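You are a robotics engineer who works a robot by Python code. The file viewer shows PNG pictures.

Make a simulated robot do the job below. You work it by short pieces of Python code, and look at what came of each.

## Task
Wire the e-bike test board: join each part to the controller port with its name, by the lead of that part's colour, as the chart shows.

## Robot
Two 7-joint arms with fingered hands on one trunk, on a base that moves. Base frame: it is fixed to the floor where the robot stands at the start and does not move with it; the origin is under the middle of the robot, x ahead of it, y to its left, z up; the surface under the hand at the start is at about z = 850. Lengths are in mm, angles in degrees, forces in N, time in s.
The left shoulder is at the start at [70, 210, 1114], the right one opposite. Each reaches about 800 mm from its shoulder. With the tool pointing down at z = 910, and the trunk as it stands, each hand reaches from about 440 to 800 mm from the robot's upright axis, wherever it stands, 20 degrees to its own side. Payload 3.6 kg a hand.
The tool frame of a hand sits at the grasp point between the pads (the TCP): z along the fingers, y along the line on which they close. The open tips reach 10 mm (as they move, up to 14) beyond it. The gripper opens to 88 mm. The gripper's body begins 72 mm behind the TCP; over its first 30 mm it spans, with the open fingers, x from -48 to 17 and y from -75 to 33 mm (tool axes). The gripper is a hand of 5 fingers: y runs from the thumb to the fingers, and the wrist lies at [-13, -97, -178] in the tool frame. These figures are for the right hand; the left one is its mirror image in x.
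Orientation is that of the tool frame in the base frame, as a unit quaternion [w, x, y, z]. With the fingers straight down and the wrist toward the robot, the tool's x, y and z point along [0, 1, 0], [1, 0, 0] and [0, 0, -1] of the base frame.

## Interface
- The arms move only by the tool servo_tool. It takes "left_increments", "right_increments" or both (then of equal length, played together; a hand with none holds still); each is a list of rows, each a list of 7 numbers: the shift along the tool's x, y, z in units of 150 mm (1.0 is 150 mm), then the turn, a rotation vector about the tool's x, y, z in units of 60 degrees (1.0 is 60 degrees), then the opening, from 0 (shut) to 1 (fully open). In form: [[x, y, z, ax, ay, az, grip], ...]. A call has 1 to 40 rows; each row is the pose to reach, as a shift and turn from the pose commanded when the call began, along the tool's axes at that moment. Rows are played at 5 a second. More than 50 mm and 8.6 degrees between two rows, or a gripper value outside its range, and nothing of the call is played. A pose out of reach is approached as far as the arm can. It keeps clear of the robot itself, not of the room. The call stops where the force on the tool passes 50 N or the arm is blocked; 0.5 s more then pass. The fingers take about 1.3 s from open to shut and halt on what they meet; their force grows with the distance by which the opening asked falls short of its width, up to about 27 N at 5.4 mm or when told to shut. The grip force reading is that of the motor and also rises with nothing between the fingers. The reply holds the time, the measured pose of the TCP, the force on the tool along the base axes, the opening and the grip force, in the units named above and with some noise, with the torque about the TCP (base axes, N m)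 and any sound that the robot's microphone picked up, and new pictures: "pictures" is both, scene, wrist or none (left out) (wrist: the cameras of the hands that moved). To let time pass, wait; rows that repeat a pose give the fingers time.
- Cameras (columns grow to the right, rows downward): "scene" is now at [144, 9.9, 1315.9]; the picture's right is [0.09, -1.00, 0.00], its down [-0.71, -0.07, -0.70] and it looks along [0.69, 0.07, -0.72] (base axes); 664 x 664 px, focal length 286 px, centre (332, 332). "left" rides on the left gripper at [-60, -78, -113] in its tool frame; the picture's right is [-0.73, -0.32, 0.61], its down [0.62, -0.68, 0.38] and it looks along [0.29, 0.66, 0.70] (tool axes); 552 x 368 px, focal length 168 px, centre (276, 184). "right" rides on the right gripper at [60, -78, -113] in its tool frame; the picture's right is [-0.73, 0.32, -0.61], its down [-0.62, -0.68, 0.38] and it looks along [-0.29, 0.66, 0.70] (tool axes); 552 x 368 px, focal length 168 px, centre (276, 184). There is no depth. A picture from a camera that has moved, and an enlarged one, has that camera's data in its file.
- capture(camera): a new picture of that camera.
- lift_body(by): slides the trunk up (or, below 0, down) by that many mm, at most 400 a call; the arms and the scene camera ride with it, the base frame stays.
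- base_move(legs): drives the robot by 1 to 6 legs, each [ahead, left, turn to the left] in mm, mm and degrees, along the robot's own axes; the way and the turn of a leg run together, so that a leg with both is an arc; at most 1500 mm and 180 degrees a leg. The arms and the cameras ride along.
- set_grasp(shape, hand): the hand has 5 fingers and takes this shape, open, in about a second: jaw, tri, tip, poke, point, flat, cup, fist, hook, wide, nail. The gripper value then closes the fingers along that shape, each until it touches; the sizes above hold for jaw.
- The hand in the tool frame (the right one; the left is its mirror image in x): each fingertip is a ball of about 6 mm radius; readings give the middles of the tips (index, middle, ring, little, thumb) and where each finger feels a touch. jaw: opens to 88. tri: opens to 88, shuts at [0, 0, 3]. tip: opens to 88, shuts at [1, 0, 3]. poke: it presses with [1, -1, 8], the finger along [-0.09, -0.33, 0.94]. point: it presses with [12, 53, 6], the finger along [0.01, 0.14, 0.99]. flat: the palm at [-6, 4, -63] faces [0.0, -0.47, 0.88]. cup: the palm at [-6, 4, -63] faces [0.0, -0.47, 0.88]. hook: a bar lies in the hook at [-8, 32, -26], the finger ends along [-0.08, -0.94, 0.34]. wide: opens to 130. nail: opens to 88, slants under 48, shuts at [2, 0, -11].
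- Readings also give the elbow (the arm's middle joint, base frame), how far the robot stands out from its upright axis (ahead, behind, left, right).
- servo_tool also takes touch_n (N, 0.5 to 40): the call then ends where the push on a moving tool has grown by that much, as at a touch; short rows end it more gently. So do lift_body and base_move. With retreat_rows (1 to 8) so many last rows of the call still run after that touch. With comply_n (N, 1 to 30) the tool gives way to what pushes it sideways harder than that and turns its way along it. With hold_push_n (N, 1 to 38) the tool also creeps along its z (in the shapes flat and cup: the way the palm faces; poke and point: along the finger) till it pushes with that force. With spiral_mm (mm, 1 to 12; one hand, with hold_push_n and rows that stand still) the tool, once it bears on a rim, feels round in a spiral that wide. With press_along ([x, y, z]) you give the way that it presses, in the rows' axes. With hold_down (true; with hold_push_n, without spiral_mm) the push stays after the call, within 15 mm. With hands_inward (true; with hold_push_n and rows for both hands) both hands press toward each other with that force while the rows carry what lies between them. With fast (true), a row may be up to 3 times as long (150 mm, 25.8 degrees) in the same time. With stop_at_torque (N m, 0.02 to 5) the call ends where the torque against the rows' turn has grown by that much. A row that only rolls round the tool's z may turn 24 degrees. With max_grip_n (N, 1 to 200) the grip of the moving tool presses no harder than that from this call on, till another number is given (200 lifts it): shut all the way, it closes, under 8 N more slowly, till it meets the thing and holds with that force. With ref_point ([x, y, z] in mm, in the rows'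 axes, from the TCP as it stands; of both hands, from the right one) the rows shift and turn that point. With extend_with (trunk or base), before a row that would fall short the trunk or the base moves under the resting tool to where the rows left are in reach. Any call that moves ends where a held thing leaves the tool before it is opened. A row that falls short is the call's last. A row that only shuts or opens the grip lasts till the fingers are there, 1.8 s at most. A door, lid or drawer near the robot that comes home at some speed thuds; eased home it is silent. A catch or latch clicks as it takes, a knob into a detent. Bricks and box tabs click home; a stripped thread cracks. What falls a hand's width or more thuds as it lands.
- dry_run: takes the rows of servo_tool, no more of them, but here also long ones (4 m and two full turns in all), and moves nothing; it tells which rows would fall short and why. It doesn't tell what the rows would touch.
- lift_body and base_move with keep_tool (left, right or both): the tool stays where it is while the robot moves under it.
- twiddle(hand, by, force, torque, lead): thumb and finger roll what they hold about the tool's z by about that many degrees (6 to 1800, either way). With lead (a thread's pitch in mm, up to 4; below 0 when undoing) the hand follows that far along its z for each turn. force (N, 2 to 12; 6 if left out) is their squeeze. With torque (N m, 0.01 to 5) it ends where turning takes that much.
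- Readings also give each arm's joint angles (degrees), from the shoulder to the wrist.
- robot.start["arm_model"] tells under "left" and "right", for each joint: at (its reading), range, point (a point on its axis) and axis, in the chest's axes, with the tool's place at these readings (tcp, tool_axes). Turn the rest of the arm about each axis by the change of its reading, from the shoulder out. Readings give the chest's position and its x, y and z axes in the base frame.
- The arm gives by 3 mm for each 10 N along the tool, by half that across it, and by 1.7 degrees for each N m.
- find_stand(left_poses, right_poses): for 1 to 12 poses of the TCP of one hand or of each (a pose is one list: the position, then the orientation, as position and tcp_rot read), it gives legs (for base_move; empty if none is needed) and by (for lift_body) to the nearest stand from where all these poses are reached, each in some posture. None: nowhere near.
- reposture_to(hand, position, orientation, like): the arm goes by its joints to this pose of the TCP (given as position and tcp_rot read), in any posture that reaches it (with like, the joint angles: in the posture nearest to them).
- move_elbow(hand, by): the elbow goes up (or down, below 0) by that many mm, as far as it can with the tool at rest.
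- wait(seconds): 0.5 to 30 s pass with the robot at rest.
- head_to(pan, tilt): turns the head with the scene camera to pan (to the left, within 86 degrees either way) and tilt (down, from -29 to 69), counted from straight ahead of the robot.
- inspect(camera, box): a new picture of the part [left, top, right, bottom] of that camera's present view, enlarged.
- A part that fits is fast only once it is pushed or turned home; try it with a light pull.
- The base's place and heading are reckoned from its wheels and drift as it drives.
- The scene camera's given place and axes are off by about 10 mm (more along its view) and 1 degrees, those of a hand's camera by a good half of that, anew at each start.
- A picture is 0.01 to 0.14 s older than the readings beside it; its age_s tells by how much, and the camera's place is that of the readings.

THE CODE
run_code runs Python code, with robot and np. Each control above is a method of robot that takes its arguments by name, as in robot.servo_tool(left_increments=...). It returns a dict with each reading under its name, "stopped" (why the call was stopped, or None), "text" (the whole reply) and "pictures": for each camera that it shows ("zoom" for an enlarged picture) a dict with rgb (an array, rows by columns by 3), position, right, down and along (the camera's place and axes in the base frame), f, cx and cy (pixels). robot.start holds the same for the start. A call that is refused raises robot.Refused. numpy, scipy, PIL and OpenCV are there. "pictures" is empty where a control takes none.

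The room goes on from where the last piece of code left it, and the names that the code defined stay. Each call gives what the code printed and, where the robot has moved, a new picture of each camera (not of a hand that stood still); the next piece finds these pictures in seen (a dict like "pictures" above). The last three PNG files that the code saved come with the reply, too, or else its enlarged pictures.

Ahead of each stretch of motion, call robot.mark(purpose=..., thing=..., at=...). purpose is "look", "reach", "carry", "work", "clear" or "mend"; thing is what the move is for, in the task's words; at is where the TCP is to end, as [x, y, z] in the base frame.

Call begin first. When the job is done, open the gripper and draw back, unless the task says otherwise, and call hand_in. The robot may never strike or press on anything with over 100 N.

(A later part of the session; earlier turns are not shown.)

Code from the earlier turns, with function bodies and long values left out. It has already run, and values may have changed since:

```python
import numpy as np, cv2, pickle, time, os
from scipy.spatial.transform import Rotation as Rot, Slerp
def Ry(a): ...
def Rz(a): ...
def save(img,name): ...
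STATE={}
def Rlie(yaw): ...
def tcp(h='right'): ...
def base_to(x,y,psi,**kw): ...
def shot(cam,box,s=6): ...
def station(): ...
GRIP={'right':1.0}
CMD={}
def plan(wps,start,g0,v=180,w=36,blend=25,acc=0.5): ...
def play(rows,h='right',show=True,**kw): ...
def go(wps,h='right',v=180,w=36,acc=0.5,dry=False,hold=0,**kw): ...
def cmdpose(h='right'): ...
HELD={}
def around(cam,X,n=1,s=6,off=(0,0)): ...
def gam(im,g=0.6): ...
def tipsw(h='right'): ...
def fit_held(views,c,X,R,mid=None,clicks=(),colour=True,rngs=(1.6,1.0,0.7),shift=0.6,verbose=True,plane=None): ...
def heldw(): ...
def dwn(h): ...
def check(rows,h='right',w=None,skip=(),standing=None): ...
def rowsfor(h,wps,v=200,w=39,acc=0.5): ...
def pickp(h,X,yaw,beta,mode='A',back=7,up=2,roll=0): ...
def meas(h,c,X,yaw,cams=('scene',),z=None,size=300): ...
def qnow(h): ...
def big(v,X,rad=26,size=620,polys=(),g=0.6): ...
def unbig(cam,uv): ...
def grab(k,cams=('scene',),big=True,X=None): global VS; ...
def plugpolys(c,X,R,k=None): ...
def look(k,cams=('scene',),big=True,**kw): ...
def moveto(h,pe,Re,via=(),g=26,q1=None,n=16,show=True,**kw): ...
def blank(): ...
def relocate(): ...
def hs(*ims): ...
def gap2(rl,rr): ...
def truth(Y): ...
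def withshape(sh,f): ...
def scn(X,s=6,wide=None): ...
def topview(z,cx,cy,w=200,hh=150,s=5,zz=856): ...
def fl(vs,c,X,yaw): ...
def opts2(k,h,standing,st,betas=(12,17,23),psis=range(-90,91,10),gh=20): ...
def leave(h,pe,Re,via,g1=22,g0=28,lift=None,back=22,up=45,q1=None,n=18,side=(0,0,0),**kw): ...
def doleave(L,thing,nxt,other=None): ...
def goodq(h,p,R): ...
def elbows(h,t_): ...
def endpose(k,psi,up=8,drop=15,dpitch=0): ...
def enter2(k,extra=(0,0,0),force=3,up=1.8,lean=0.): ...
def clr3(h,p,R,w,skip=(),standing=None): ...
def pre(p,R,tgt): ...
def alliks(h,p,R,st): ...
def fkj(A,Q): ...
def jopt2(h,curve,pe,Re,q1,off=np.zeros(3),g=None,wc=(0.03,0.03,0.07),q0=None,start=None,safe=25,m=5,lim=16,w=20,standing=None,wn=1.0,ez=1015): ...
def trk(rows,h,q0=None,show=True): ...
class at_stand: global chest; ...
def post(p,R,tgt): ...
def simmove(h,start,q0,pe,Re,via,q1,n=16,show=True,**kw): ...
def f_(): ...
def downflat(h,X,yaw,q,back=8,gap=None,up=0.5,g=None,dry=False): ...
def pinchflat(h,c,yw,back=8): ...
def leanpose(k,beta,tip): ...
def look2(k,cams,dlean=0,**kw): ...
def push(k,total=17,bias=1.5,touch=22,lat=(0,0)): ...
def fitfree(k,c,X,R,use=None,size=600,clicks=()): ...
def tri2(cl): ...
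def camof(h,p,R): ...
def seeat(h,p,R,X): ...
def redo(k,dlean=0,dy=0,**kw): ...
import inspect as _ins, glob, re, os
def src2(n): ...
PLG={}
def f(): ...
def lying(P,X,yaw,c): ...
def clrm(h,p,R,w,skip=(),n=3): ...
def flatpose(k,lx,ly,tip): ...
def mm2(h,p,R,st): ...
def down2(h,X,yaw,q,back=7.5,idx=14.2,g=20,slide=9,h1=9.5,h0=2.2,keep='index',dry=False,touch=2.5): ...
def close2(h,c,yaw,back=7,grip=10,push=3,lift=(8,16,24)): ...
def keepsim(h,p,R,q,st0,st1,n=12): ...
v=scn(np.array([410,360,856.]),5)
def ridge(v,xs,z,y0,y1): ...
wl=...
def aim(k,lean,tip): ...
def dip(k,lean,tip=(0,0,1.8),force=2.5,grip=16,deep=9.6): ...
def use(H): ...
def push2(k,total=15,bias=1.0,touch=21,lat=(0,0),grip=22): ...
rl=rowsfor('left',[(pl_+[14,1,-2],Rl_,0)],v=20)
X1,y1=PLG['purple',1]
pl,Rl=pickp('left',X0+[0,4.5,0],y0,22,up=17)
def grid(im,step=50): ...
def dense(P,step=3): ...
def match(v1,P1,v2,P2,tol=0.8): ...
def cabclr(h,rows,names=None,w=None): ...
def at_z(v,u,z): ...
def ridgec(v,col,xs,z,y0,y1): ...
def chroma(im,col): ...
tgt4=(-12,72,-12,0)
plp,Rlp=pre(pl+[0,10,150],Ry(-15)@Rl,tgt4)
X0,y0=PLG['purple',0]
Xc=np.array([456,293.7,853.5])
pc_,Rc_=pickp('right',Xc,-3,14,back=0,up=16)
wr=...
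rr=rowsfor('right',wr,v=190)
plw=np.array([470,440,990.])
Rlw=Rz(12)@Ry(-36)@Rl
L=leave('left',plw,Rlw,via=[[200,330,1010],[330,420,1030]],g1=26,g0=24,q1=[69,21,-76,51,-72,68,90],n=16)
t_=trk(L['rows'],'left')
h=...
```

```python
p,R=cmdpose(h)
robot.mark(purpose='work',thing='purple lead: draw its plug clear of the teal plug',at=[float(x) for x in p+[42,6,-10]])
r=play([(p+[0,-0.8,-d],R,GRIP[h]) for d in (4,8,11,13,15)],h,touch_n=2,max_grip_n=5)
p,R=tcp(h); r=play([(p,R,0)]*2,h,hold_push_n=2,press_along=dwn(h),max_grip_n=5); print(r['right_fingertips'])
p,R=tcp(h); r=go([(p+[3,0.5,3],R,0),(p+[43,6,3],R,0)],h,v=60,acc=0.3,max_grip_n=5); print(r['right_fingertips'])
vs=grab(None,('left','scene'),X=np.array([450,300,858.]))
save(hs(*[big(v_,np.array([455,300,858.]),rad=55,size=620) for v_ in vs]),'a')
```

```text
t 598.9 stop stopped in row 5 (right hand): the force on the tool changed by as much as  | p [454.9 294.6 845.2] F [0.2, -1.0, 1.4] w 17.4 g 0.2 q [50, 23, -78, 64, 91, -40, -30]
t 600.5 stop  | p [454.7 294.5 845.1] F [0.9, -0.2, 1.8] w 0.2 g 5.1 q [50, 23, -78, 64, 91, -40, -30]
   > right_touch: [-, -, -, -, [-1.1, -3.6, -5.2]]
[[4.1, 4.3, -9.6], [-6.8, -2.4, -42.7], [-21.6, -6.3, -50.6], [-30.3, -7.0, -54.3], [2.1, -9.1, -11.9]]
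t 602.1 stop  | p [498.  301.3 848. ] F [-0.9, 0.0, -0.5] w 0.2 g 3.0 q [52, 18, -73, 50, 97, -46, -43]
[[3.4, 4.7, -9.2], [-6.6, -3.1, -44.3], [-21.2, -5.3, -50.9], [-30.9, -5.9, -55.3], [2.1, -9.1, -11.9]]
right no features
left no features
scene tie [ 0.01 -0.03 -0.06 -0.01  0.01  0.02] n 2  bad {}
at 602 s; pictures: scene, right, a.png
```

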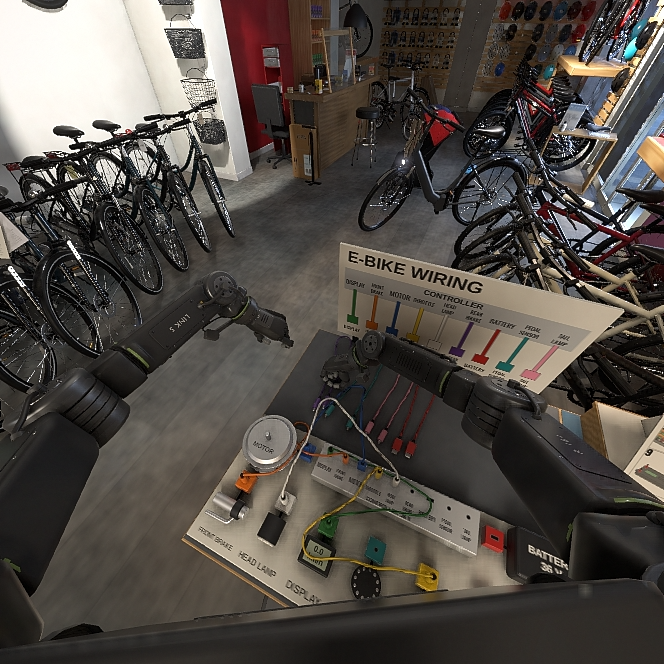

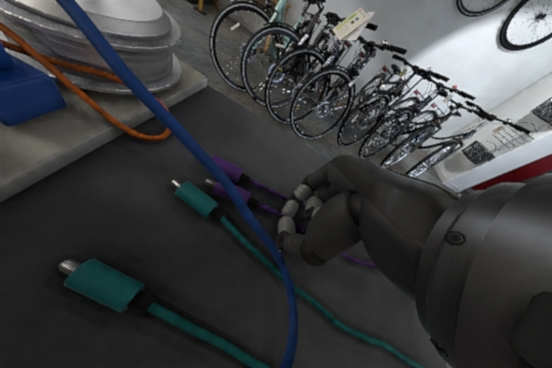

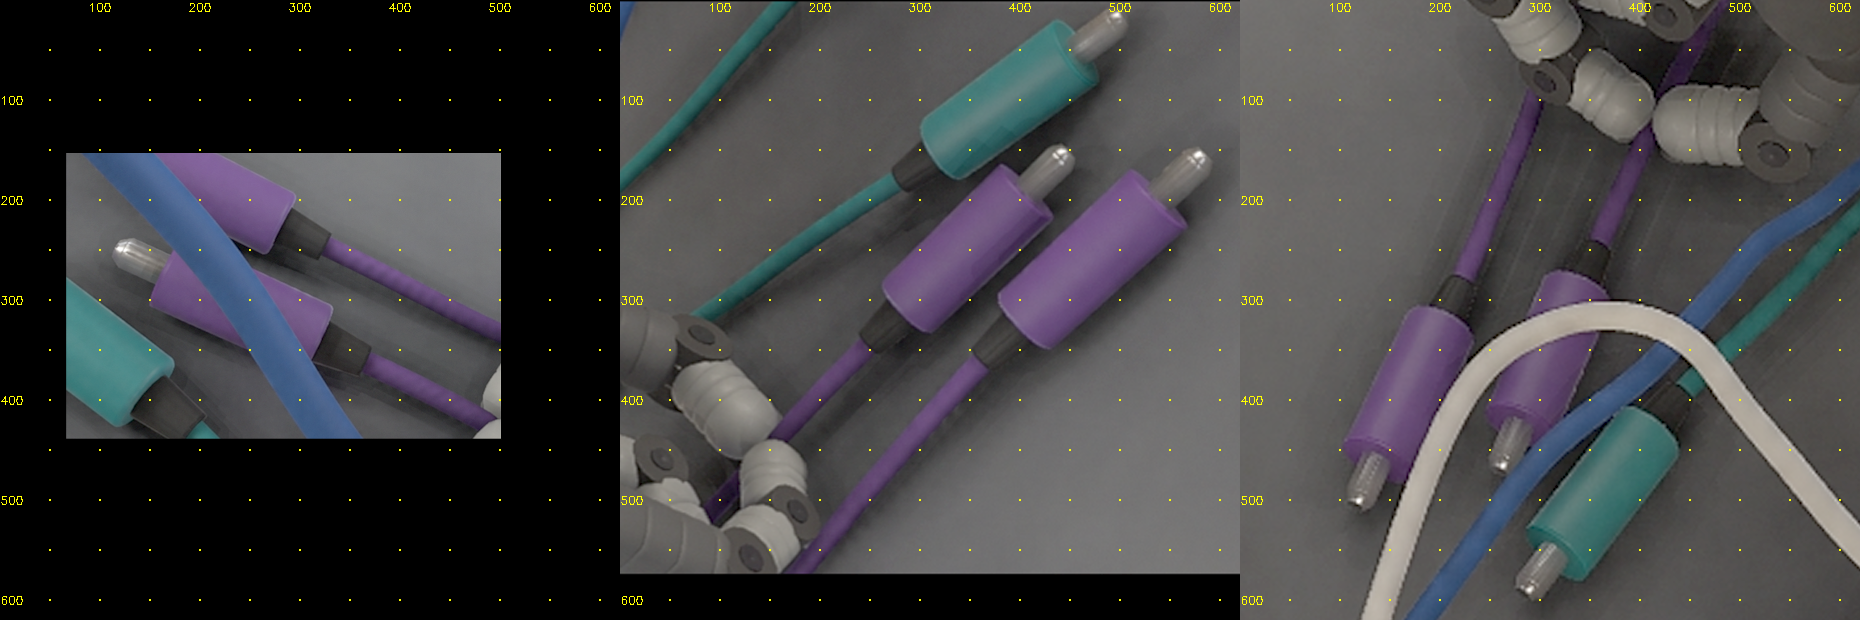

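```python
zl=vs[1]; zs=vs[2]
def fl2(views,c,X,yaw):
    X2,R2=fit_held(views,c,np.array(X,float),Rlie(yaw),colour=False,plane=X[2],shift=0.01,verbose=False,rngs=(2.5,1.8,1.2,0.8)); return X2,np.degrees(np.arctan2(-R2[1,2],-R2[0,2]))
a0=at_z(zs,unbig('scene',(170,390)),856); a1=at_z(zs,unbig('scene',(308,350)),856); print(a0,a1)
P0=fl2([zs],'purple',a0,3); P1_=fl2([zs],'purple',a1,3); print(P0,P1_)
PLG['purple',0]=P0; PLG['purple',1]=P1_
p_,R_=pickp('right',*P1_,23,up=2.2,back=8); print(clrm('right',p_,R_,19,skip=[('purple',1)],n=5))
v=scn(np.array([480,295,856.]),4); save(hs(big(zs,np.array([445,300,858.]),rad=45,size=700,polys=plugpolys('purple',P0[0],Rlie(P0[1]))+plugpolys('purple',P1_[0],Rlie(P1_[1]))),topview(v,510,290,w=160,hh=230,s=3)),'a')
```

```text
[431.86 316.65 856.  ] [448.82 297.81 856.  ]
(array([431.14, 316.38, 855.95]), np.float64(2.5077453465041475)) (array([447.48, 296.83, 855.99]), np.float64(3.451308263487111))
[(-4.6, 'purple0', 'collar', 1), (-3.9, 'purple0', 'cable', 1), (-0.4, 'teal0', 'cable', 17), (3.3, 'purple0', 'body', 2), (9.2, 'teal0', 'collar', 16)]
scene tie [ 0.01 -0.03 -0.06 -0.01  0.01  0.02] n 2  bad {}
at 602 s; pictures: a.png
```

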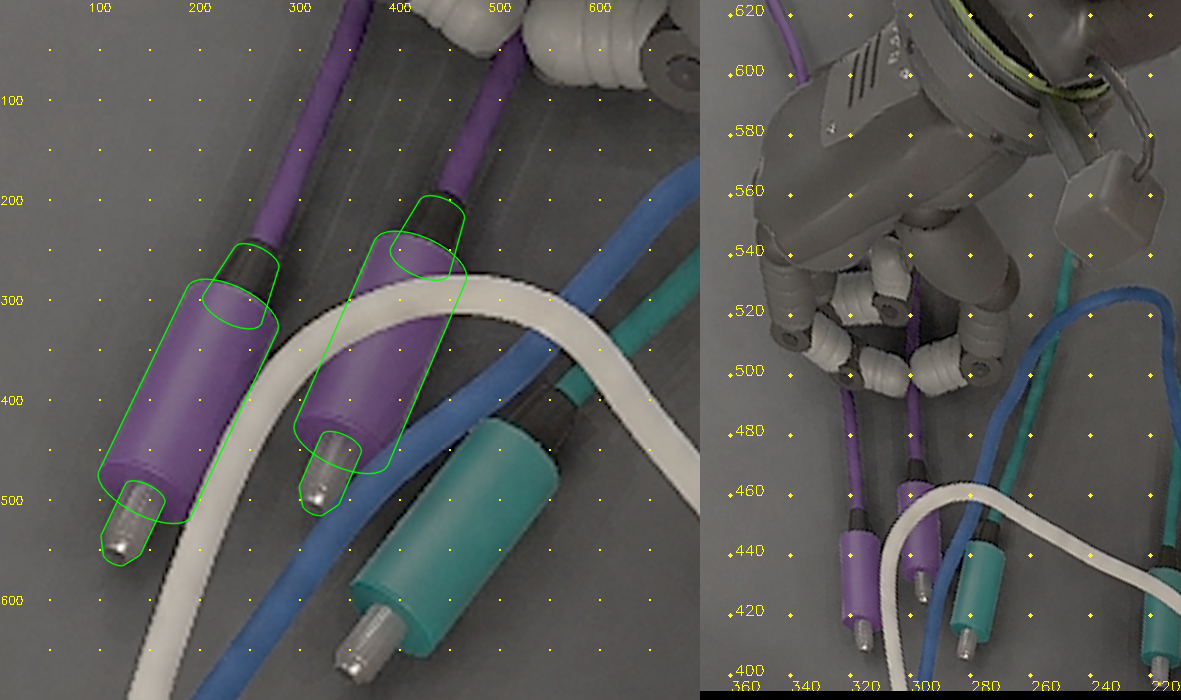

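```python
p,R=cmdpose(h)
robot.mark(purpose='mend',thing='purple lead: shift it into the free part of the mat',at=[float(x) for x in p+[-22,60,3]])
r=go([(p+[-1,0,4],R,0),(p+[-17,8,4],R,0),(p+[-22,60,4],R,0)],h,v=60,acc=0.3,max_grip_n=10); print(r['right_fingertips'])
v=scn(np.array([450,340,856.]),5); save(hs(topview(v,470,340,w=180,hh=160,s=4),gam(around('left',np.array([440,350,858.]),1,4)['rgb'])),'a')
```

```text
t 604.4 stop  | p [476.3 360.4 851.5] F [-0.3, -1.2, -0.2] w 0.2 g 4.4 q [54, 6, -73, 39, 95, -46, -42]
[[2.1, 4.1, -10.3], [-7.0, -2.8, -46.9], [-21.5, -3.1, -53.3], [-29.1, -6.2, -56.8], [2.1, -9.1, -11.9]]
scene tie [ 0.03 -0.02 -0.08 -0.    0.    0.01] n 2  bad {}
at 605 s; pictures: scene, right, a.png
```

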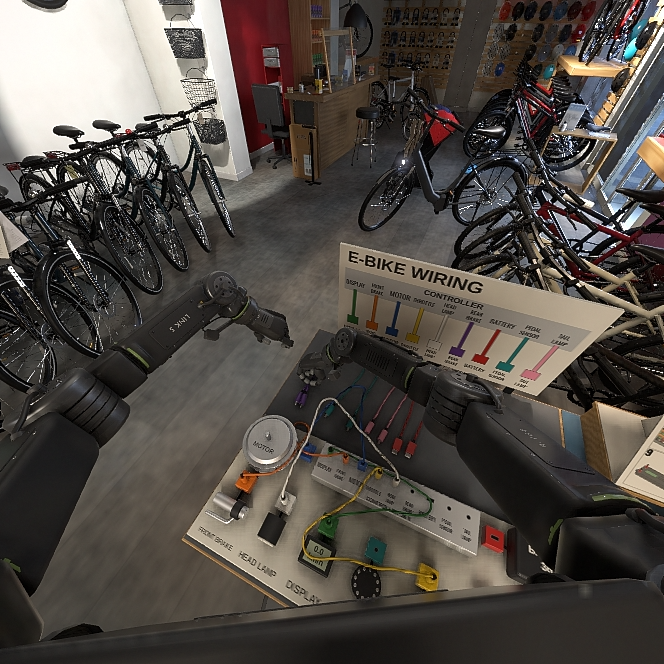

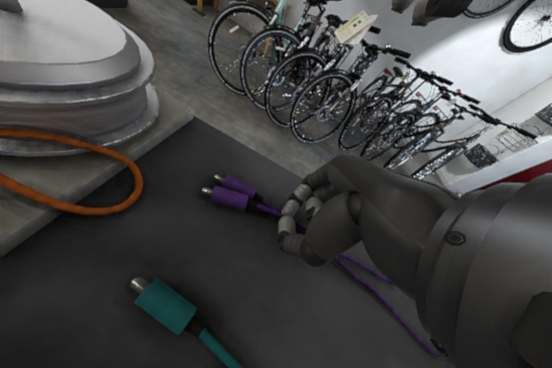

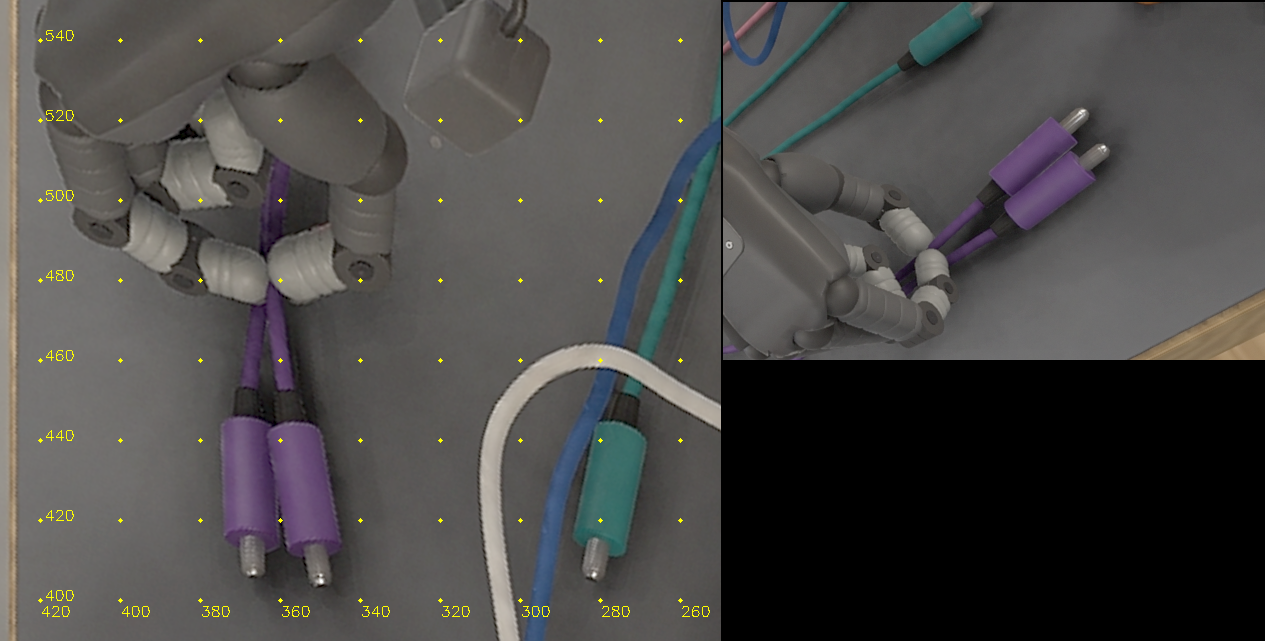

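```python
p,R=cmdpose(h)
r=go([(p+[0,13,0],R,0),(p+[0,8,2],R,0),(p+[-1,-31,2],R,0)],h,v=50,acc=0.2,max_grip_n=10); print(r['right_fingertips'])
v=scn(np.array([450,340,856.]),5); save(hs(topview(v,470,340,w=180,hh=160,s=4),gam(around('left',np.array([440,350,858.]),1,4)['rgb'])),'a')
```

```text
t 608.1 stop  | p [476.7 330.2 853.6] F [0.5, 0.0, -0.6] w 0.2 g 4.4 q [53, 15, -77, 52, 95, -44, -36]
[[2.9, 3.5, -10.1], [-7.0, -2.8, -46.9], [-21.5, -3.1, -53.3], [-29.1, -6.2, -56.8], [2.1, -9.1, -11.9]]
scene tie [ 0.03 -0.02 -0.07 -0.   -0.   -0.  ] n 2  bad {}
at 608 s; pictures: scene, right, a.png
```

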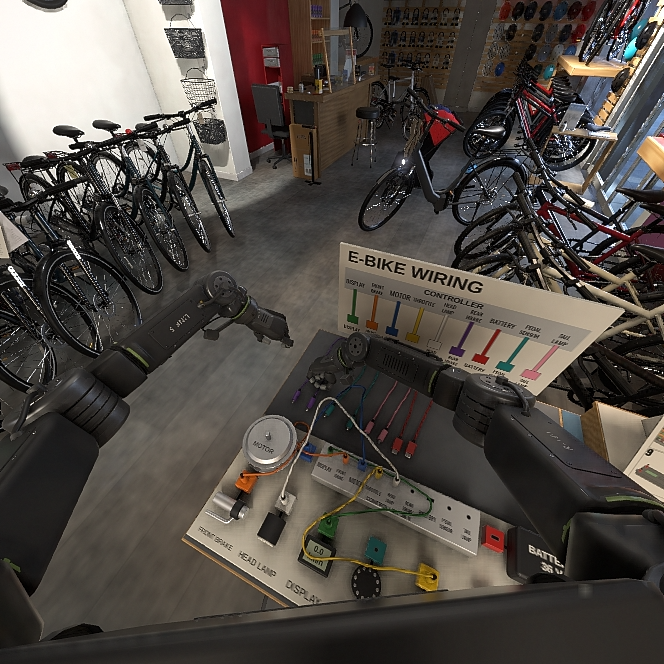

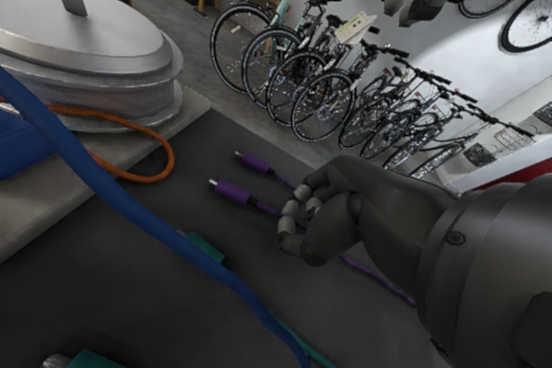

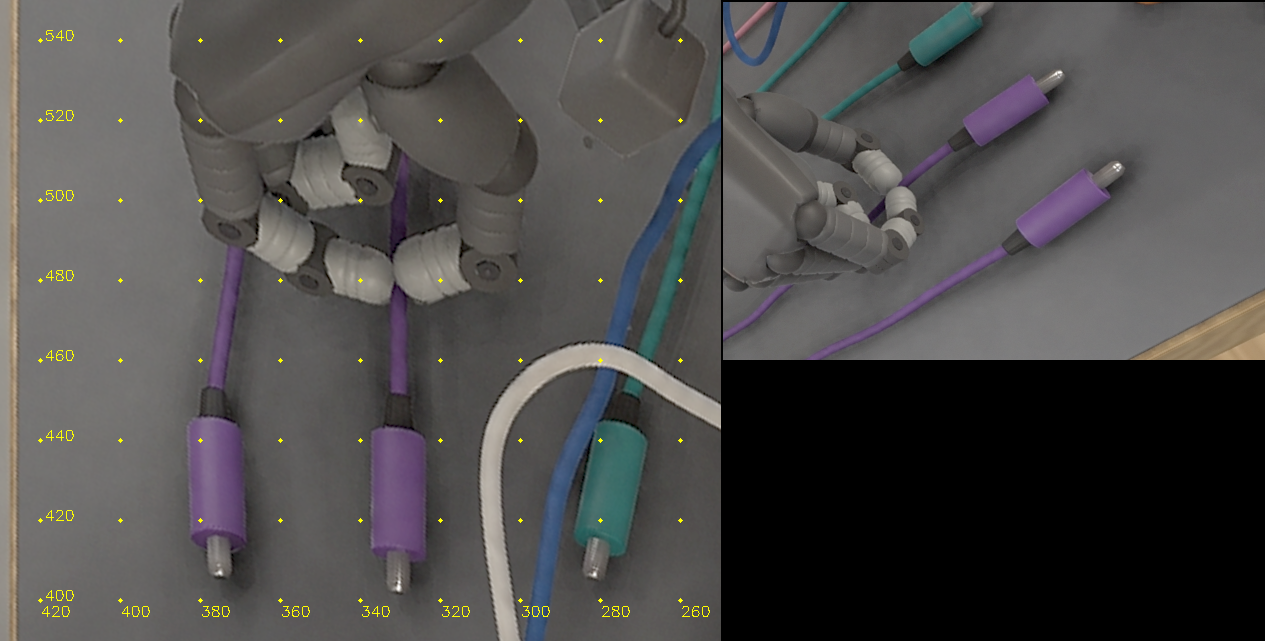

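```python
PLG['purple',0]=fl([v],'purple',[429,376,856],0); PLG['purple',1]=fl([v],'purple',[426,330,856],0); PLG['teal',0]=(np.array([428,277.5,856.]),-7.0); print(PLG['purple',0],PLG['purple',1])
X1,y1=PLG['purple',1]; ph,Rh=pickp(h,X1+[-1.5,-0.5,0],y1,25,up=15,back=7.5); p,R=cmdpose(h); print(clrm(h,ph-[0,0,13],Rh,21,skip=[('purple',1)]))
p1=p-[0,0,5.5]; rows=[(p1,R,0),(p1,R,12/88)]+plan([(p1+[-6,0,13],R,19),(ph+[3,0,3],Rh,21),(ph,Rh,21)],(p1,R),12/88,90,30,acc=0.3); t_=trk(rows+[(ph-[0,0,12],Rh,0)],h); cabclr(h,rows+[(ph-[0,0,13],Rh,0.25)])
robot.mark(purpose='reach',thing='purple lead (REAR BRAKE), right plug',at=[float(x) for x in ph-[0,0,13]])
r=play(rows,h,max_grip_n=200); Xm,ym,qm=meas('right','purple',X1,y1,cams=('scene',),size=560)
```

```text
(array([429., 376., 856.]), np.float64(4.606913798909998e-12)) (array([426., 330., 856.]), np.float64(1.9349257446805562e-14))
[(1.7, 'purple0', 'body', 5), (3.6, 'teal0', 'body', 17), (7.6, 'purple0', 'collar', 5)]
rows 8 err 0.0 margins [36, 36, 37, 36, 33, 31, 30, 31] end [51, 12, -74, 47, 104, -50, -42] min elbow z 1124 max step 3
cables [(12.8, 'white', 'row', 7, 'sph', 69, [397.0, 258.0, 975.0]), (17.7, 'blue', 'row', 7, 'sph', 67, [466.0, 251.0, 911.0])]
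t 610.5 stop  | p [428.5 333.3 859.3] F [-0.4, 0.3, -1.3] w 20.3 g 0.0 q [51, 14, -73, 52, 101, -51, -38]
right no features
scene tie [ 0.01 -0.01 -0.05 -0.    0.   -0.  ] n 2  bad {}
plug [422.22 329.23 856.12] yaw 0.4 shift [0.17 1.25 0.42] tips(up,side,fwd) [[15.6, 19.2, -8.7], [17.1, -15.1, -9.7]]
at 611 s; pictures: scene, right, a.png
```

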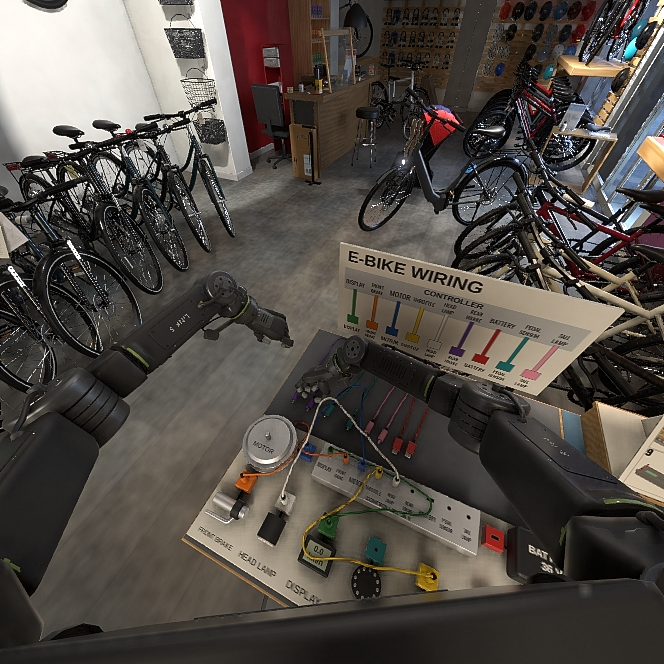

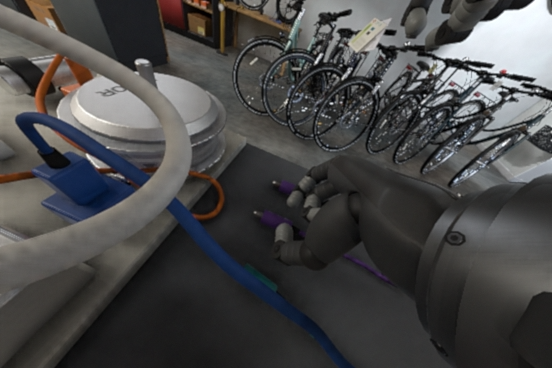

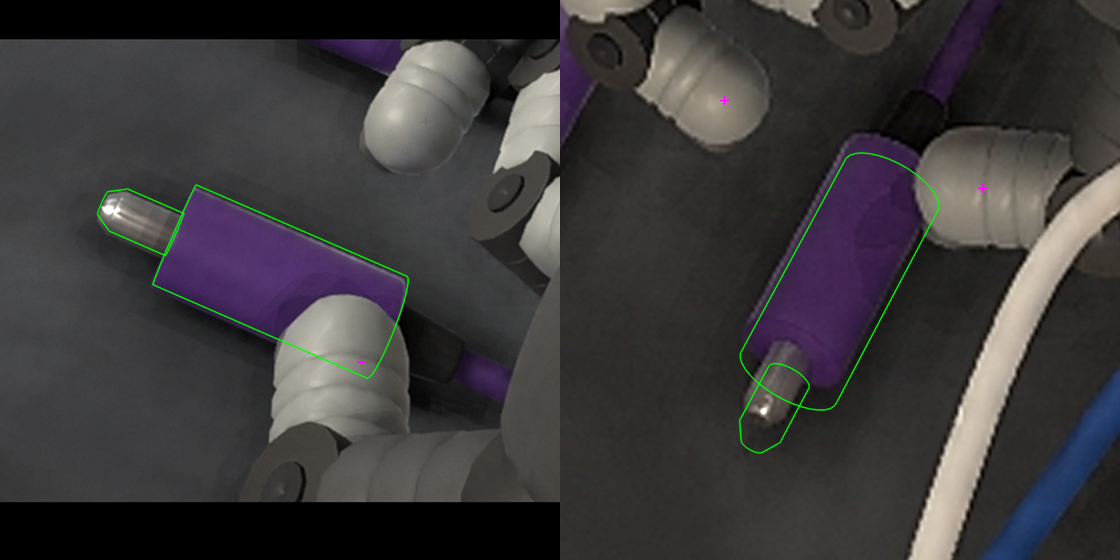

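```python
r=down2('right',Xm,ym,qm+[0,-0.5,1.0],idx=0,g=21,slide=0,back=8,h1=9)
r=close2('right','purple',ym,back=8,grip=20)
look(None,('scene',),size=560); HR=dict(HELD); print(STATE['right_grasp_force'])
```

```text
rows 7 err 0.0 margins [30, 30, 30, 30, 30, 30, 30] end [50, 11, -73, 45, 103, -51, -43] min elbow z 1122 max step 0
t 612.2 stop  | p [427.3 330.1 846.2] F [0.5, 0.1, 2.2] w 20.6 g 0.1 q [50, 12, -72, 48, 102, -51, -41]
   > right_touch: [[-1.7, 12.2, -5.1], -, -, -, [-2.5, -17.9, -4.5]]
   tips now [[2.5, 15.4, -6.5], [4.0, -18.8, -7.5]]
t 613.3 stop  | p [428.2 329.1 845.7] F [0.2, 0.3, 1.9] w 11.0 g 3.5 q [49, 12, -72, 48, 102, -51, -41]
   > right_touch: [[2.1, 6.6, -9.3], -, -, -, [1.1, -9.3, -10.2]]
   [3.6, 8.4, -10.8] [2.0, -13.5, -12.3]
t 614.5 stop  | p [428.4 329.8 868.5] F [0.4, -0.6, 0.5] w 8.2 g 9.3 q [51, 15, -73, 55, 100, -51, -36]
   > right_touch: [[1.9, 5.3, -10.2], -, -, -, [1.9, -7.8, -12.5]]
   [3.6, 8.4, -10.8] [2.3, -11.6, -12.5]
right no features
scene tie [ 0.02 -0.02 -0.07 -0.    0.   -0.01] n 2  bad {}
pts [('r', 0, 45), ('r', 1, 19)] shift [ 0.  0. -0.] sd tip [1.54 1.86 2.24] sd ang [1.43 2.35]
held: pitch 26.4 skew -2.3 pinch (h,side,fwd) [ 2.01 -0.19 -7.64]
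9.3
at 614 s; pictures: scene, right, a.png
```

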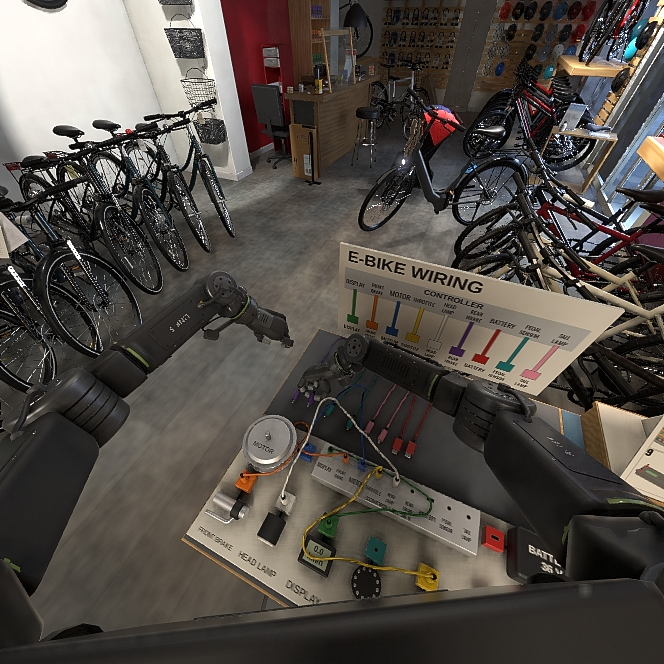

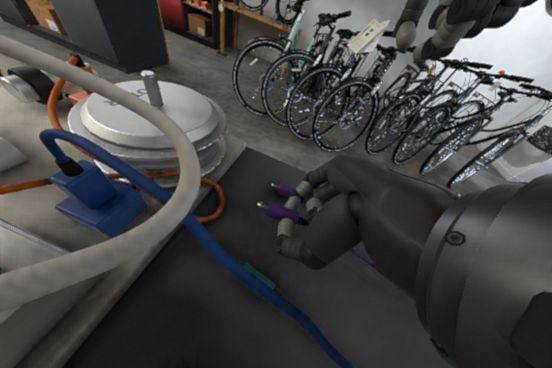

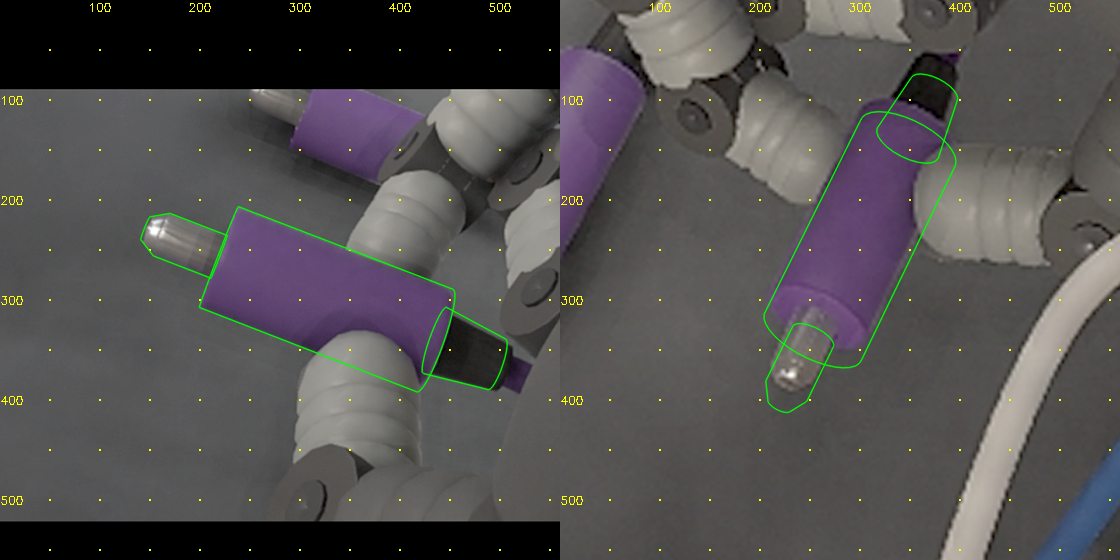

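```python
p,R=cmdpose(h); X,Rp=heldw(); X0,y0=np.array([428,376,856.]),2
for a in (-8,-15,-22): print(a,mm2('left',*pickp('left',X0,y0,23),(-12,73,a,1313)),mm2('left',*pickp('left',X0,y0-12,23),(-12,73,a,1313)))
for Xe in ([465,270,990],[450,265,1020]):
  for dp,yaw_ in ((15,0),(25,0),(35,0),(15,-15),(25,-12)):
    Re=Rz(yaw_)@Ry(-dp)@R; pe=np.array(Xe)-Re@HELD['X']; Rm=Slerp([0,1],Rot.from_matrix([R,Re]))(0.5).as_matrix()
    rows=rowsfor(h,[(np.array([445,322,965])-Rm@HELD['X'],Rm,0),(pe,Re,0)],v=150,w=36); t_=trk(rows,h,show=False); print(Xe,dp,yaw_,min(x[2] for x in t_).round(),end=' ')
    keepsim(h,pe,Re,t_[-1][0],station(),(-12,73,-15,1313),n=6); cabclr(h,rows); gap2([pickp('left',X0,y0,23,up=u_)+(0,) for u_ in (2,30,60)],[(pe,Re,0)])
blank()
```

```text
-8 14 8
-15 17 12
-22 18 14
Traceback (most recent call last):
  File "code393", line 6, in <module>
    rows=rowsfor(h,[(np.array([445,322,965])-Rm@HELD['X'],Rm,0),(pe,Re,0)],v=150,w=36); t_=trk(rows,h,show=False); print(Xe,dp,yaw_,min(x[2] for x in t_).round(),end=' ')
                                                                                                                                    ^^^^^^^^^^^^^^^^^^^^^^^^^^^
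AttributeError: 'float' object has no attribute 'round'
at 614 s; pictures: none, as the robot has not moved
```

```python
for Xe in ([465,270,990],[450,265,1020]):
  for dp,yaw_ in ((15,0),(25,0),(35,0),(15,-15),(25,-12)):
    Re=Rz(yaw_)@Ry(-dp)@R; pe=np.array(Xe)-Re@HELD['X']; Rm=Slerp([0,1],Rot.from_matrix([R,Re]))(0.5).as_matrix()
    rows=rowsfor(h,[(np.array([445,322,965])-Rm@HELD['X'],Rm,0),(pe,Re,0)],v=150,w=36); t_=trk(rows,h,show=False); print(Xe,dp,yaw_,round(min(x[2] for x in t_)),end=' ')
    keepsim(h,pe,Re,t_[-1][0],station(),(-12,73,-15,1313),n=6); cabclr(h,rows); gap2([pickp('left',X0,y0,23,up=u_)+(0,) for u_ in (2,30,60)],[(pe,Re,0)])
blank()
```

```text
[465, 270, 990] 15 0 30 keep right [(0, 32), (0, 29), (0, 26), (0, 16), (7, 1), (48, 1)] [61, -22, -77, 44, 85, -57, -44]
cables [(26.2, 'blue', 'row', 1, 'sph', 20, [442.0, 257.0, 924.0]), (28.0, 'white', 'row', 0, 'sph', 69, [396.0, 254.0, 975.0])]
hands gap 38
[465, 270, 990] 25 0 30 keep right [(0, 35), (0, 33), (0, 32), (0, 20), (0, 5), (47, 1)] [70, -22, -94, 44, 97, -46, -43]
cables [(26.1, 'blue', 'row', 1, 'sph', 20, [442.0, 257.0, 924.0]), (27.6, 'white', 'row', 0, 'sph', 69, [396.0, 254.0, 975.0])]
hands gap 39
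[465, 270, 990] 35 0 30 keep right [(0, 35), (0, 35), (0, 36), (0, 23), (0, 10), (34, 1)] [71, -22, -99, 49, 91, -41, -38]
cables [(26.0, 'blue', 'row', 1, 'sph', 20, [438.0, 257.0, 926.0]), (27.5, 'white', 'row', 0, 'sph', 69, [396.0, 254.0, 975.0])]
hands gap 40
[465, 270, 990] 15 -15 30 keep right [(0, 36), (0, 35), (0, 33), (0, 22), (0, 7), (42, 1)] [70, -22, -95, 43, 99, -45, -27]
cables [(25.5, 'blue', 'row', 1, 'sph', 20, [438.0, 257.0, 926.0]), (27.6, 'white', 'row', 0, 'sph', 69, [396.0, 254.0, 975.0])]
hands gap 42
[465, 270, 990] 25 -12 30 keep right [(0, 34), (0, 34), (0, 34), (0, 23), (0, 9), (38, 1)] [70, -22, -96, 46, 90, -43, -25]
cables [(25.6, 'blue', 'row', 1, 'sph', 20, [438.0, 257.0, 926.0]), (27.3, 'white', 'row', 0, 'sph', 69, [396.0, 254.0, 975.0])]
hands gap 40
[450, 265, 1020] 15 0 30 keep right [(0, 30), (0, 27), (0, 25), (0, 20), (0, 5), (39, 1)] [66, -22, -79, 45, 90, -60, -40]
cables [(26.3, 'blue', 'row', 1, 'sph', 20, [438.0, 257.0, 926.0]), (28.5, 'white', 'row', 0, 'sph', 69, [396.0, 254.0, 975.0])]
hands gap 61
[450, 265, 1020] 25 0 30 keep right [(0, 32), (0, 31), (0, 30), (0, 24), (0, 10), (29, 1)] [76, -22, -98, 49, 104, -47, -39]
cables [(26.2, 'blue', 'row', 1, 'sph', 20, [438.0, 257.0, 926.0]), (28.0, 'white', 'row', 0, 'sph', 69, [396.0, 254.0, 975.0])]
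hands gap 62
[450, 265, 1020] 35 0 31 keep right [(0, 31), (0, 32), (0, 32), (0, 26), (0, 14), (2, 1)] [70, -22, -90, 55, 83, -49, -35]
cables [(26.1, 'blue', 'row', 1, 'sph', 20, [438.0, 257.0, 926.0]), (27.9, 'white', 'row', 0, 'sph', 69, [396.0, 254.0, 975.0])]
hands gap 63
[450, 265, 1020] 15 -15 30 keep right [(0, 33), (0, 32), (0, 31), (0, 25), (0, 12), (17, 1)] [74, -22, -97, 48, 103, -47, -24]
cables [(25.5, 'blue', 'row', 1, 'sph', 20, [438.0, 257.0, 926.0]), (28.1, 'white', 'row', 0, 'sph', 69, [396.0, 254.0, 975.0])]
hands gap 62
[450, 265, 1020] 25 -12 31 keep right [(0, 31), (0, 31), (0, 31), (0, 26), (0, 13), (4, 1)] [70, -22, -90, 53, 84, -49, -22]
cables [(25.6, 'blue', 'row', 1, 'sph', 20, [438.0, 257.0, 926.0]), (28.1, 'white', 'row', 0, 'sph', 69, [396.0, 254.0, 975.0])]
hands gap 62
at 614 s; pictures: a.png
```

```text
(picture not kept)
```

```python
Xe=np.array([462,265,1000.]); Re=Rz(-6)@Ry(-20)@R; pe=Xe-Re@HELD['X']; Rm=Slerp([0,1],Rot.from_matrix([R,Re]))(0.5).as_matrix()
rows=rowsfor(h,[(np.array([445,322,965])-Rm@HELD['X'],Rm,0),(pe,Re,0)],v=130,w=36); t_=trk(rows,h); keepsim(h,pe,Re,t_[-1][0],station(),(-12,73,-2,1313),n=6); gap2([tcp('left')+(0,)],rows)
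print(mm2('left',*pickp('left',X0,y0,23),(-12,73,-2,1313)))
robot.mark(purpose='carry',thing='purple plug toward the REAR BRAKE socket',at=[float(x) for x in pe])
r=play(rows,h,max_grip_n=20)
v=scn(np.array([430,360,856.]),5); save(hs(topview(v,450,350,w=180,hh=160,s=4),gam(shot('left',[200,40,480,300],2)['rgb'])),'a')
```

```text
rows 9 err 0.0 margins [30, 31, 32, 33, 34, 34, 34, 34, 34] end [65, 39, -82, 97, 74, -47, 1] min elbow z 1129 max step 6
keep right [(0, 34), (0, 33), (0, 32), (0, 31), (0, 25), (0, 15)] [68, -8, -84, 56, 88, -53, -28]
hands gap 34
10
t 616.9 stop  | p [469.2 266.7 992. ] F [0.4, 0.0, 0.7] w 7.2 g 9.6 q [63, 39, -79, 97, 73, -49, 1]
   > right_touch: [[3.2, 4.4, -10.1], -, -, -, [3.6, -8.2, -11.2]]
scene tie [ 0.   -0.   -0.06  0.    0.01  0.  ] n 2  bad {}
at 617 s; pictures: scene, right, a.png
```

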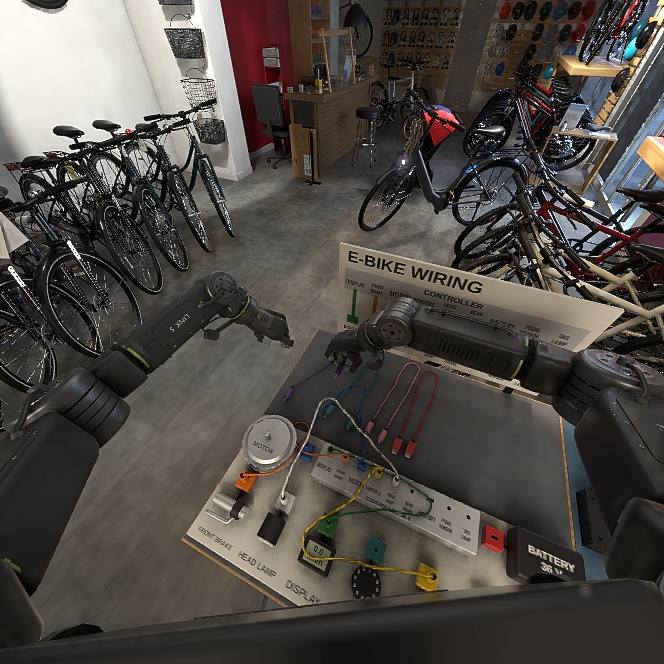

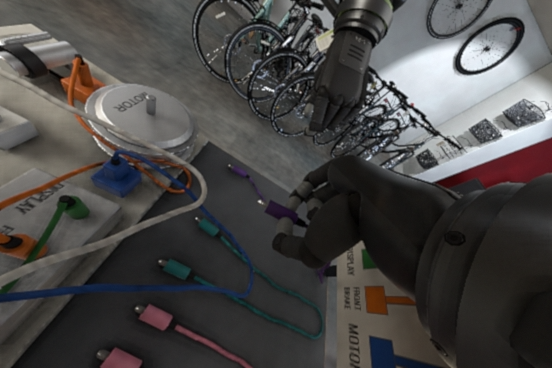

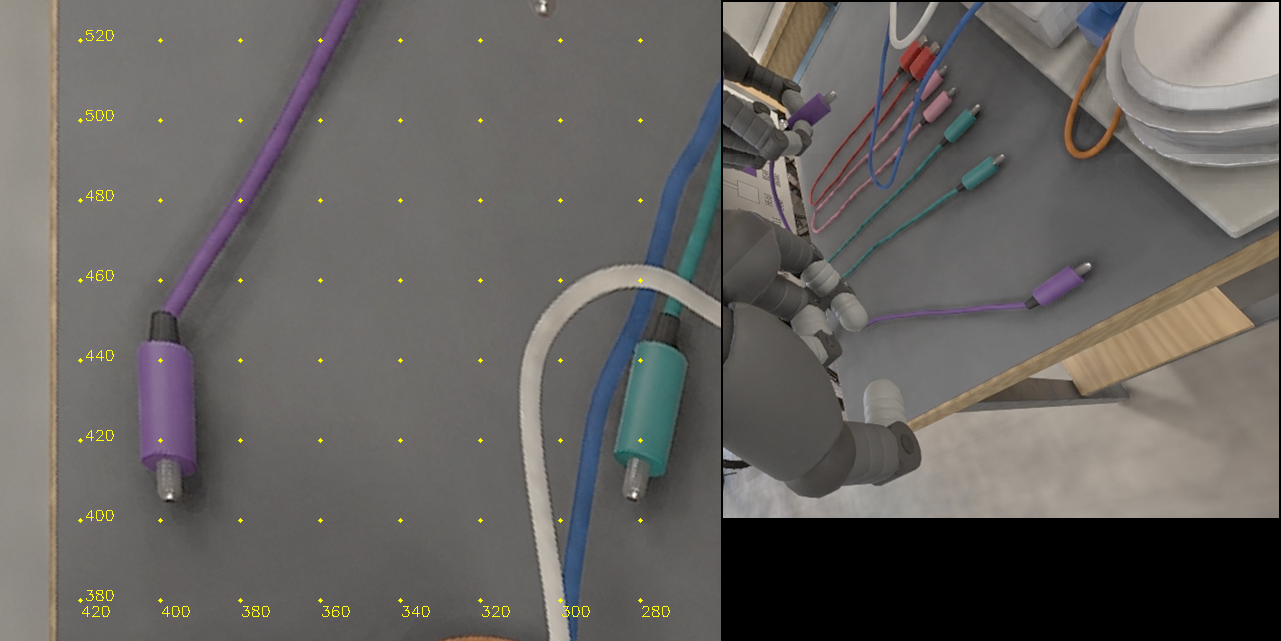

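```python
X0,y0=fl2([v],'purple',[427,398,856],2); print(X0,y0); PLG['purple',0]=(X0,y0); PLG.pop(('purple',1),None)
pl,Rl=pickp('left',X0,y0,23,up=16,back=7.5)
robot.mark(purpose='reach',thing='purple lead (REAR BRAKE), left plug',at=[float(x) for x in pl-[0,0,14]])
base_to(-13,72,-4,keep_tool='both'); CMD.clear(); relocate(); print(station(),tcp('left')[0],tcp('right')[0],qnow('left'),qnow('right'),STATE['right_gripper_width'])
v=scn(np.array([430,390,856.]),6); X0,y0=fl2([v],'purple',X0,y0); print(X0,y0); pl,Rl=pickp('left',X0,y0,23,up=16,back=7.5); print(alliks('left',pl,Rl,station())[:5])
wl=moveto('left',pl,Rl,via=[pl+[10,5,50]],g=22,q1=[71,55,-125,55,-25,69,76],n=12); rl=rowsfor('left',wl,v=160); trk(rl+[(pl-[0,0,14],Rl,0)],'left'); check(rl+[(pl-[0,0,14],Rl,0.25)],'left'); gap2(rl,[tcp('right')+(0,)])
save(big(v,X0,rad=50,size=500,polys=plugpolys('purple',X0,Rlie(y0))),'a')
```

```text
[427. 398. 856.] 1.9999999999936349
base [-17.1, 72.1, -3.5] None
Traceback (most recent call last):
  File "code396", line 4, in <module>
    base_to(-13,72,-4,keep_tool='both'); CMD.clear(); relocate(); print(station(),tcp('left')[0],tcp('right')[0],qnow('left'),qnow('right'),STATE['right_gripper_width'])
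                                                      ~~~~~~~~^^
  File "code158", line 4, in relocate
    s=shot('scene',[float(int(l)),float(int(t)),float(int(r_)),float(int(b))],4); locate(s); blank(); return corr(s)
                                                                                  ~~~~~~^^^
TypeError: match() got an unexpected keyword argument 'X'
at 622 s; pictures: scene, 5432_zoom.png, 5433_zoom.png
```

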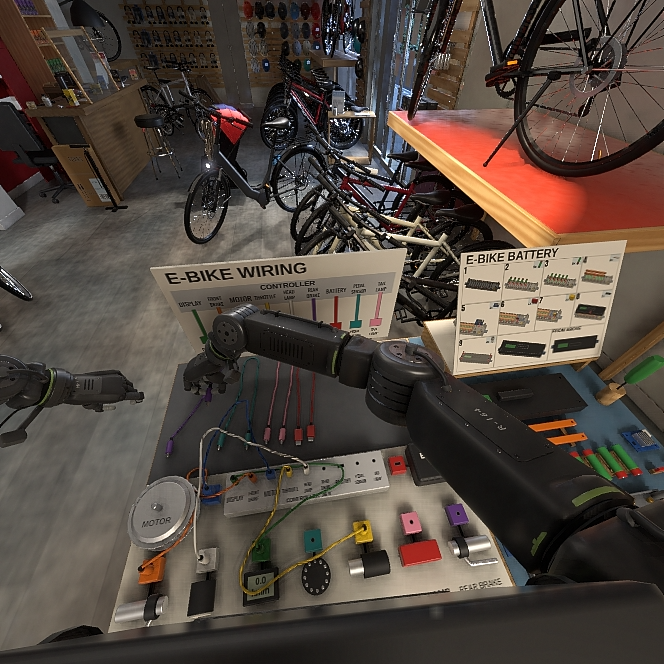

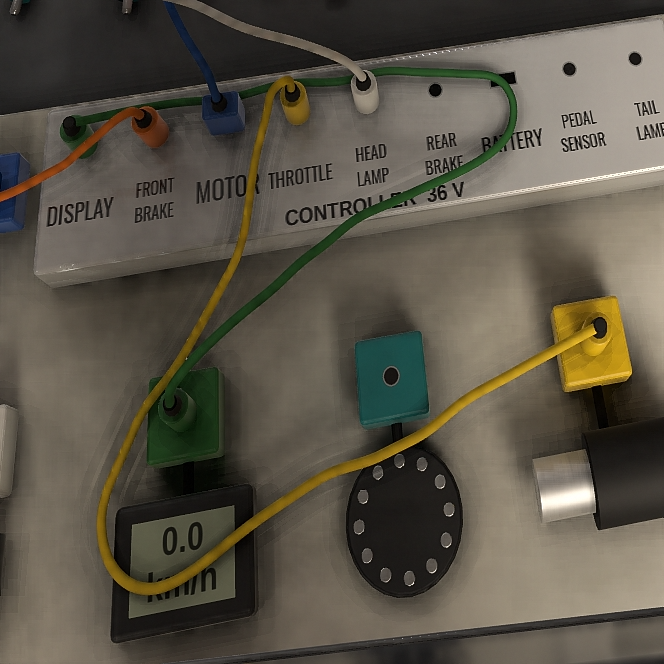

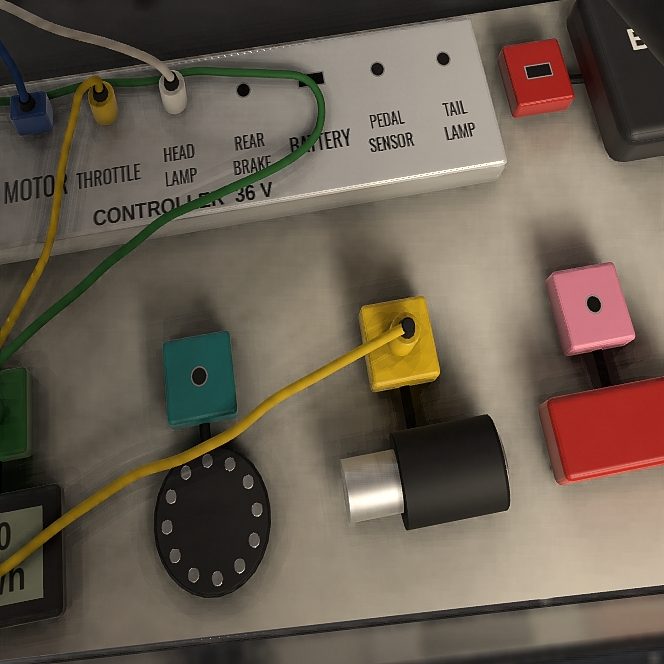

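```python
match3d=match
new=['match','dense','aim','dip','use','ridge','grid','at_z','lying','chroma','fl2','keepsim','mm2','down2','close2','push2','flatpose','clrm','cabclr','ridgec','src2','CAB','PLG','P0','P1','P2','L','C','X0','T_','off','est','cb','d','q','m','v','k','h','f','sl','mid','out','best','new','items','time','rows','wps','ok','dep','lat','xs','zl','zr','zs','a0','a1','n','g0','g1']
olds={}
for fn in sorted(glob.glob('lib*.py'),key=lambda s:int(re.sub(r'\D','',s) or 0)):
    if int(re.sub(r'\D','',fn))>=27: continue
    t=open(fn).read()
    for nm in new:
        if re.search(r'^(def '+nm+r'\(|'+nm+r'\s*=)',t,re.M): olds.setdefault(nm,[]).append(fn)
print(olds)
for fn in olds.get('match',[]): print(fn,re.search(r'^def match\(.*?(?=^\S)',open(fn).read()+'\nX',re.S|re.M).group(0))
blank()
```

```text
{'match': ['lib5.py']}
lib5.py def match(p,name,X=None,srch=18,axes=None):
    f=FEAT[name]; X=f['X'] if X is None else X; axes=axes or f['axes']
    ex,ey=np.array(axes[0],float),np.array(axes[1],float)
    if (X-p['position'])@p['along']<20: return None
    c=proj(p,X); H,W=p['rgb'].shape[:2]
    if not(-40<c[0]<W+40 and -40<c[1]<H+40): return None
    im=gray(rect(p,X,ex,ey,f['w']+2*srch,f['h']+2*srch,S_T))
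    r=cv2.matchTemplate(im,f['tpl'],cv2.TM_CCOEFF_NORMED); _,mx,_,(i,j)=cv2.minMaxLoc(r)
    if i in(0,r.shape[1]-1) or j in (0,r.shape[0]-1): return None
    sub=lambda a,b,c:0.5*(a-c)/(a-2*b+c)
    di=i+sub(*r[j,i-1:i+2])-(r.shape[1]-1)/2; dj=j+sub(*r[j-1:j+2,i])-(r.shape[0]-1)/2
    return proj(p,X+ex*di/S_T+ey*dj/S_T),mx
at 622 s; pictures: a.png
```

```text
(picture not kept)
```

```python
exec(re.search(r'^def match\(.*?(?=^\S)',open('lib5.py').read()+'\nX',re.S|re.M).group(0))
t=open('lib30.py').read().replace('def match(','def match3d('); open('lib30.py','w').write(t)
relocate(); print(station(),tcp('left')[0],tcp('right')[0],qnow('left'),qnow('right'),STATE['right_gripper_width'])
HELD['h']='left'; v=scn(np.array([430,390,856.]),6); X0,y0=fl2([v],'purple',[427,398,856],2); print(X0,y0); pl,Rl=pickp('left',X0,y0,23,up=16,back=7.5); print(alliks('left',pl,Rl,station())[:5])
wl=moveto('left',pl,Rl,via=[pl+[10,5,50]],g=22,q1=[71,55,-125,55,-25,69,76],n=12); rl=rowsfor('left',wl,v=160); trk(rl+[(pl-[0,0,14],Rl,0)],'left'); check(rl+[(pl-[0,0,14],Rl,0.25)],'left'); gap2(rl,[tcp('right')+(0,)])
save(big(v,X0,rad=50,size=500,polys=plugpolys('purple',X0,Rlie(y0))),'a')
```

```text
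located [-0.54 -0.54 -0.29] n 14 res 0.02 0.03 d [ 0.1  -0.08 -0.22  0.01  0.    0.  ]
(np.float64(-14.917656365220834), np.float64(74.35082078473381), np.float64(-3.789534387757149), np.float64(1312.8)) [468.83 438.51 990.6 ] [469.77 268.1  992.4 ] [ 32.9  79.8 -50.7  93.6 -65.6  50.3  94.1] [ 66.  -11.4 -80.3  53.6  84.8 -55.6 -30. ] 7.2
scene tie [ 0.04 -0.01 -0.13 -0.    0.    0.01] n 2  bad {}
[427.71 395.97 855.99] -2.7324178733259274
[(6, [73, 40, -137, 43, -14, 75, 70], 1219), (6, [71, 41, -131, 43, -19, 75, 72], 1215), (5, [69, 42, -125, 43, -24, 76, 74], 1210), (5, [69, 42, -125, 43, 156, -76, -106], 1210), (5, [74, 39, -142, 43, -9, 74, 68], 1222)]
   [443. 424. 950.] z [ 0.2 -0.1 -1. ] [25, 80, -53, 91, -46, 43, 77]
   [445. 399. 904.] z [ 0.1 -0.2 -1. ] [31, 68, -58, 78, -49, 53, 81]
   [433. 394. 861.] z [-0.4  0.  -0.9] [50, 45, -74, 44, -63, 86, 85]
rows 11 err 0.0 margins [31, 35, 36, 32, 23, 15, 7, 1, 1, 1, 1] end [60, 42, -104, 38, -40, 80, 77] min elbow z 1168 max step 20
rows 11 clear [(2.1, 'table', 0, 10)] | dry: every row is in reach 
hands gap 74
at 622 s; pictures: scene, a.png
```

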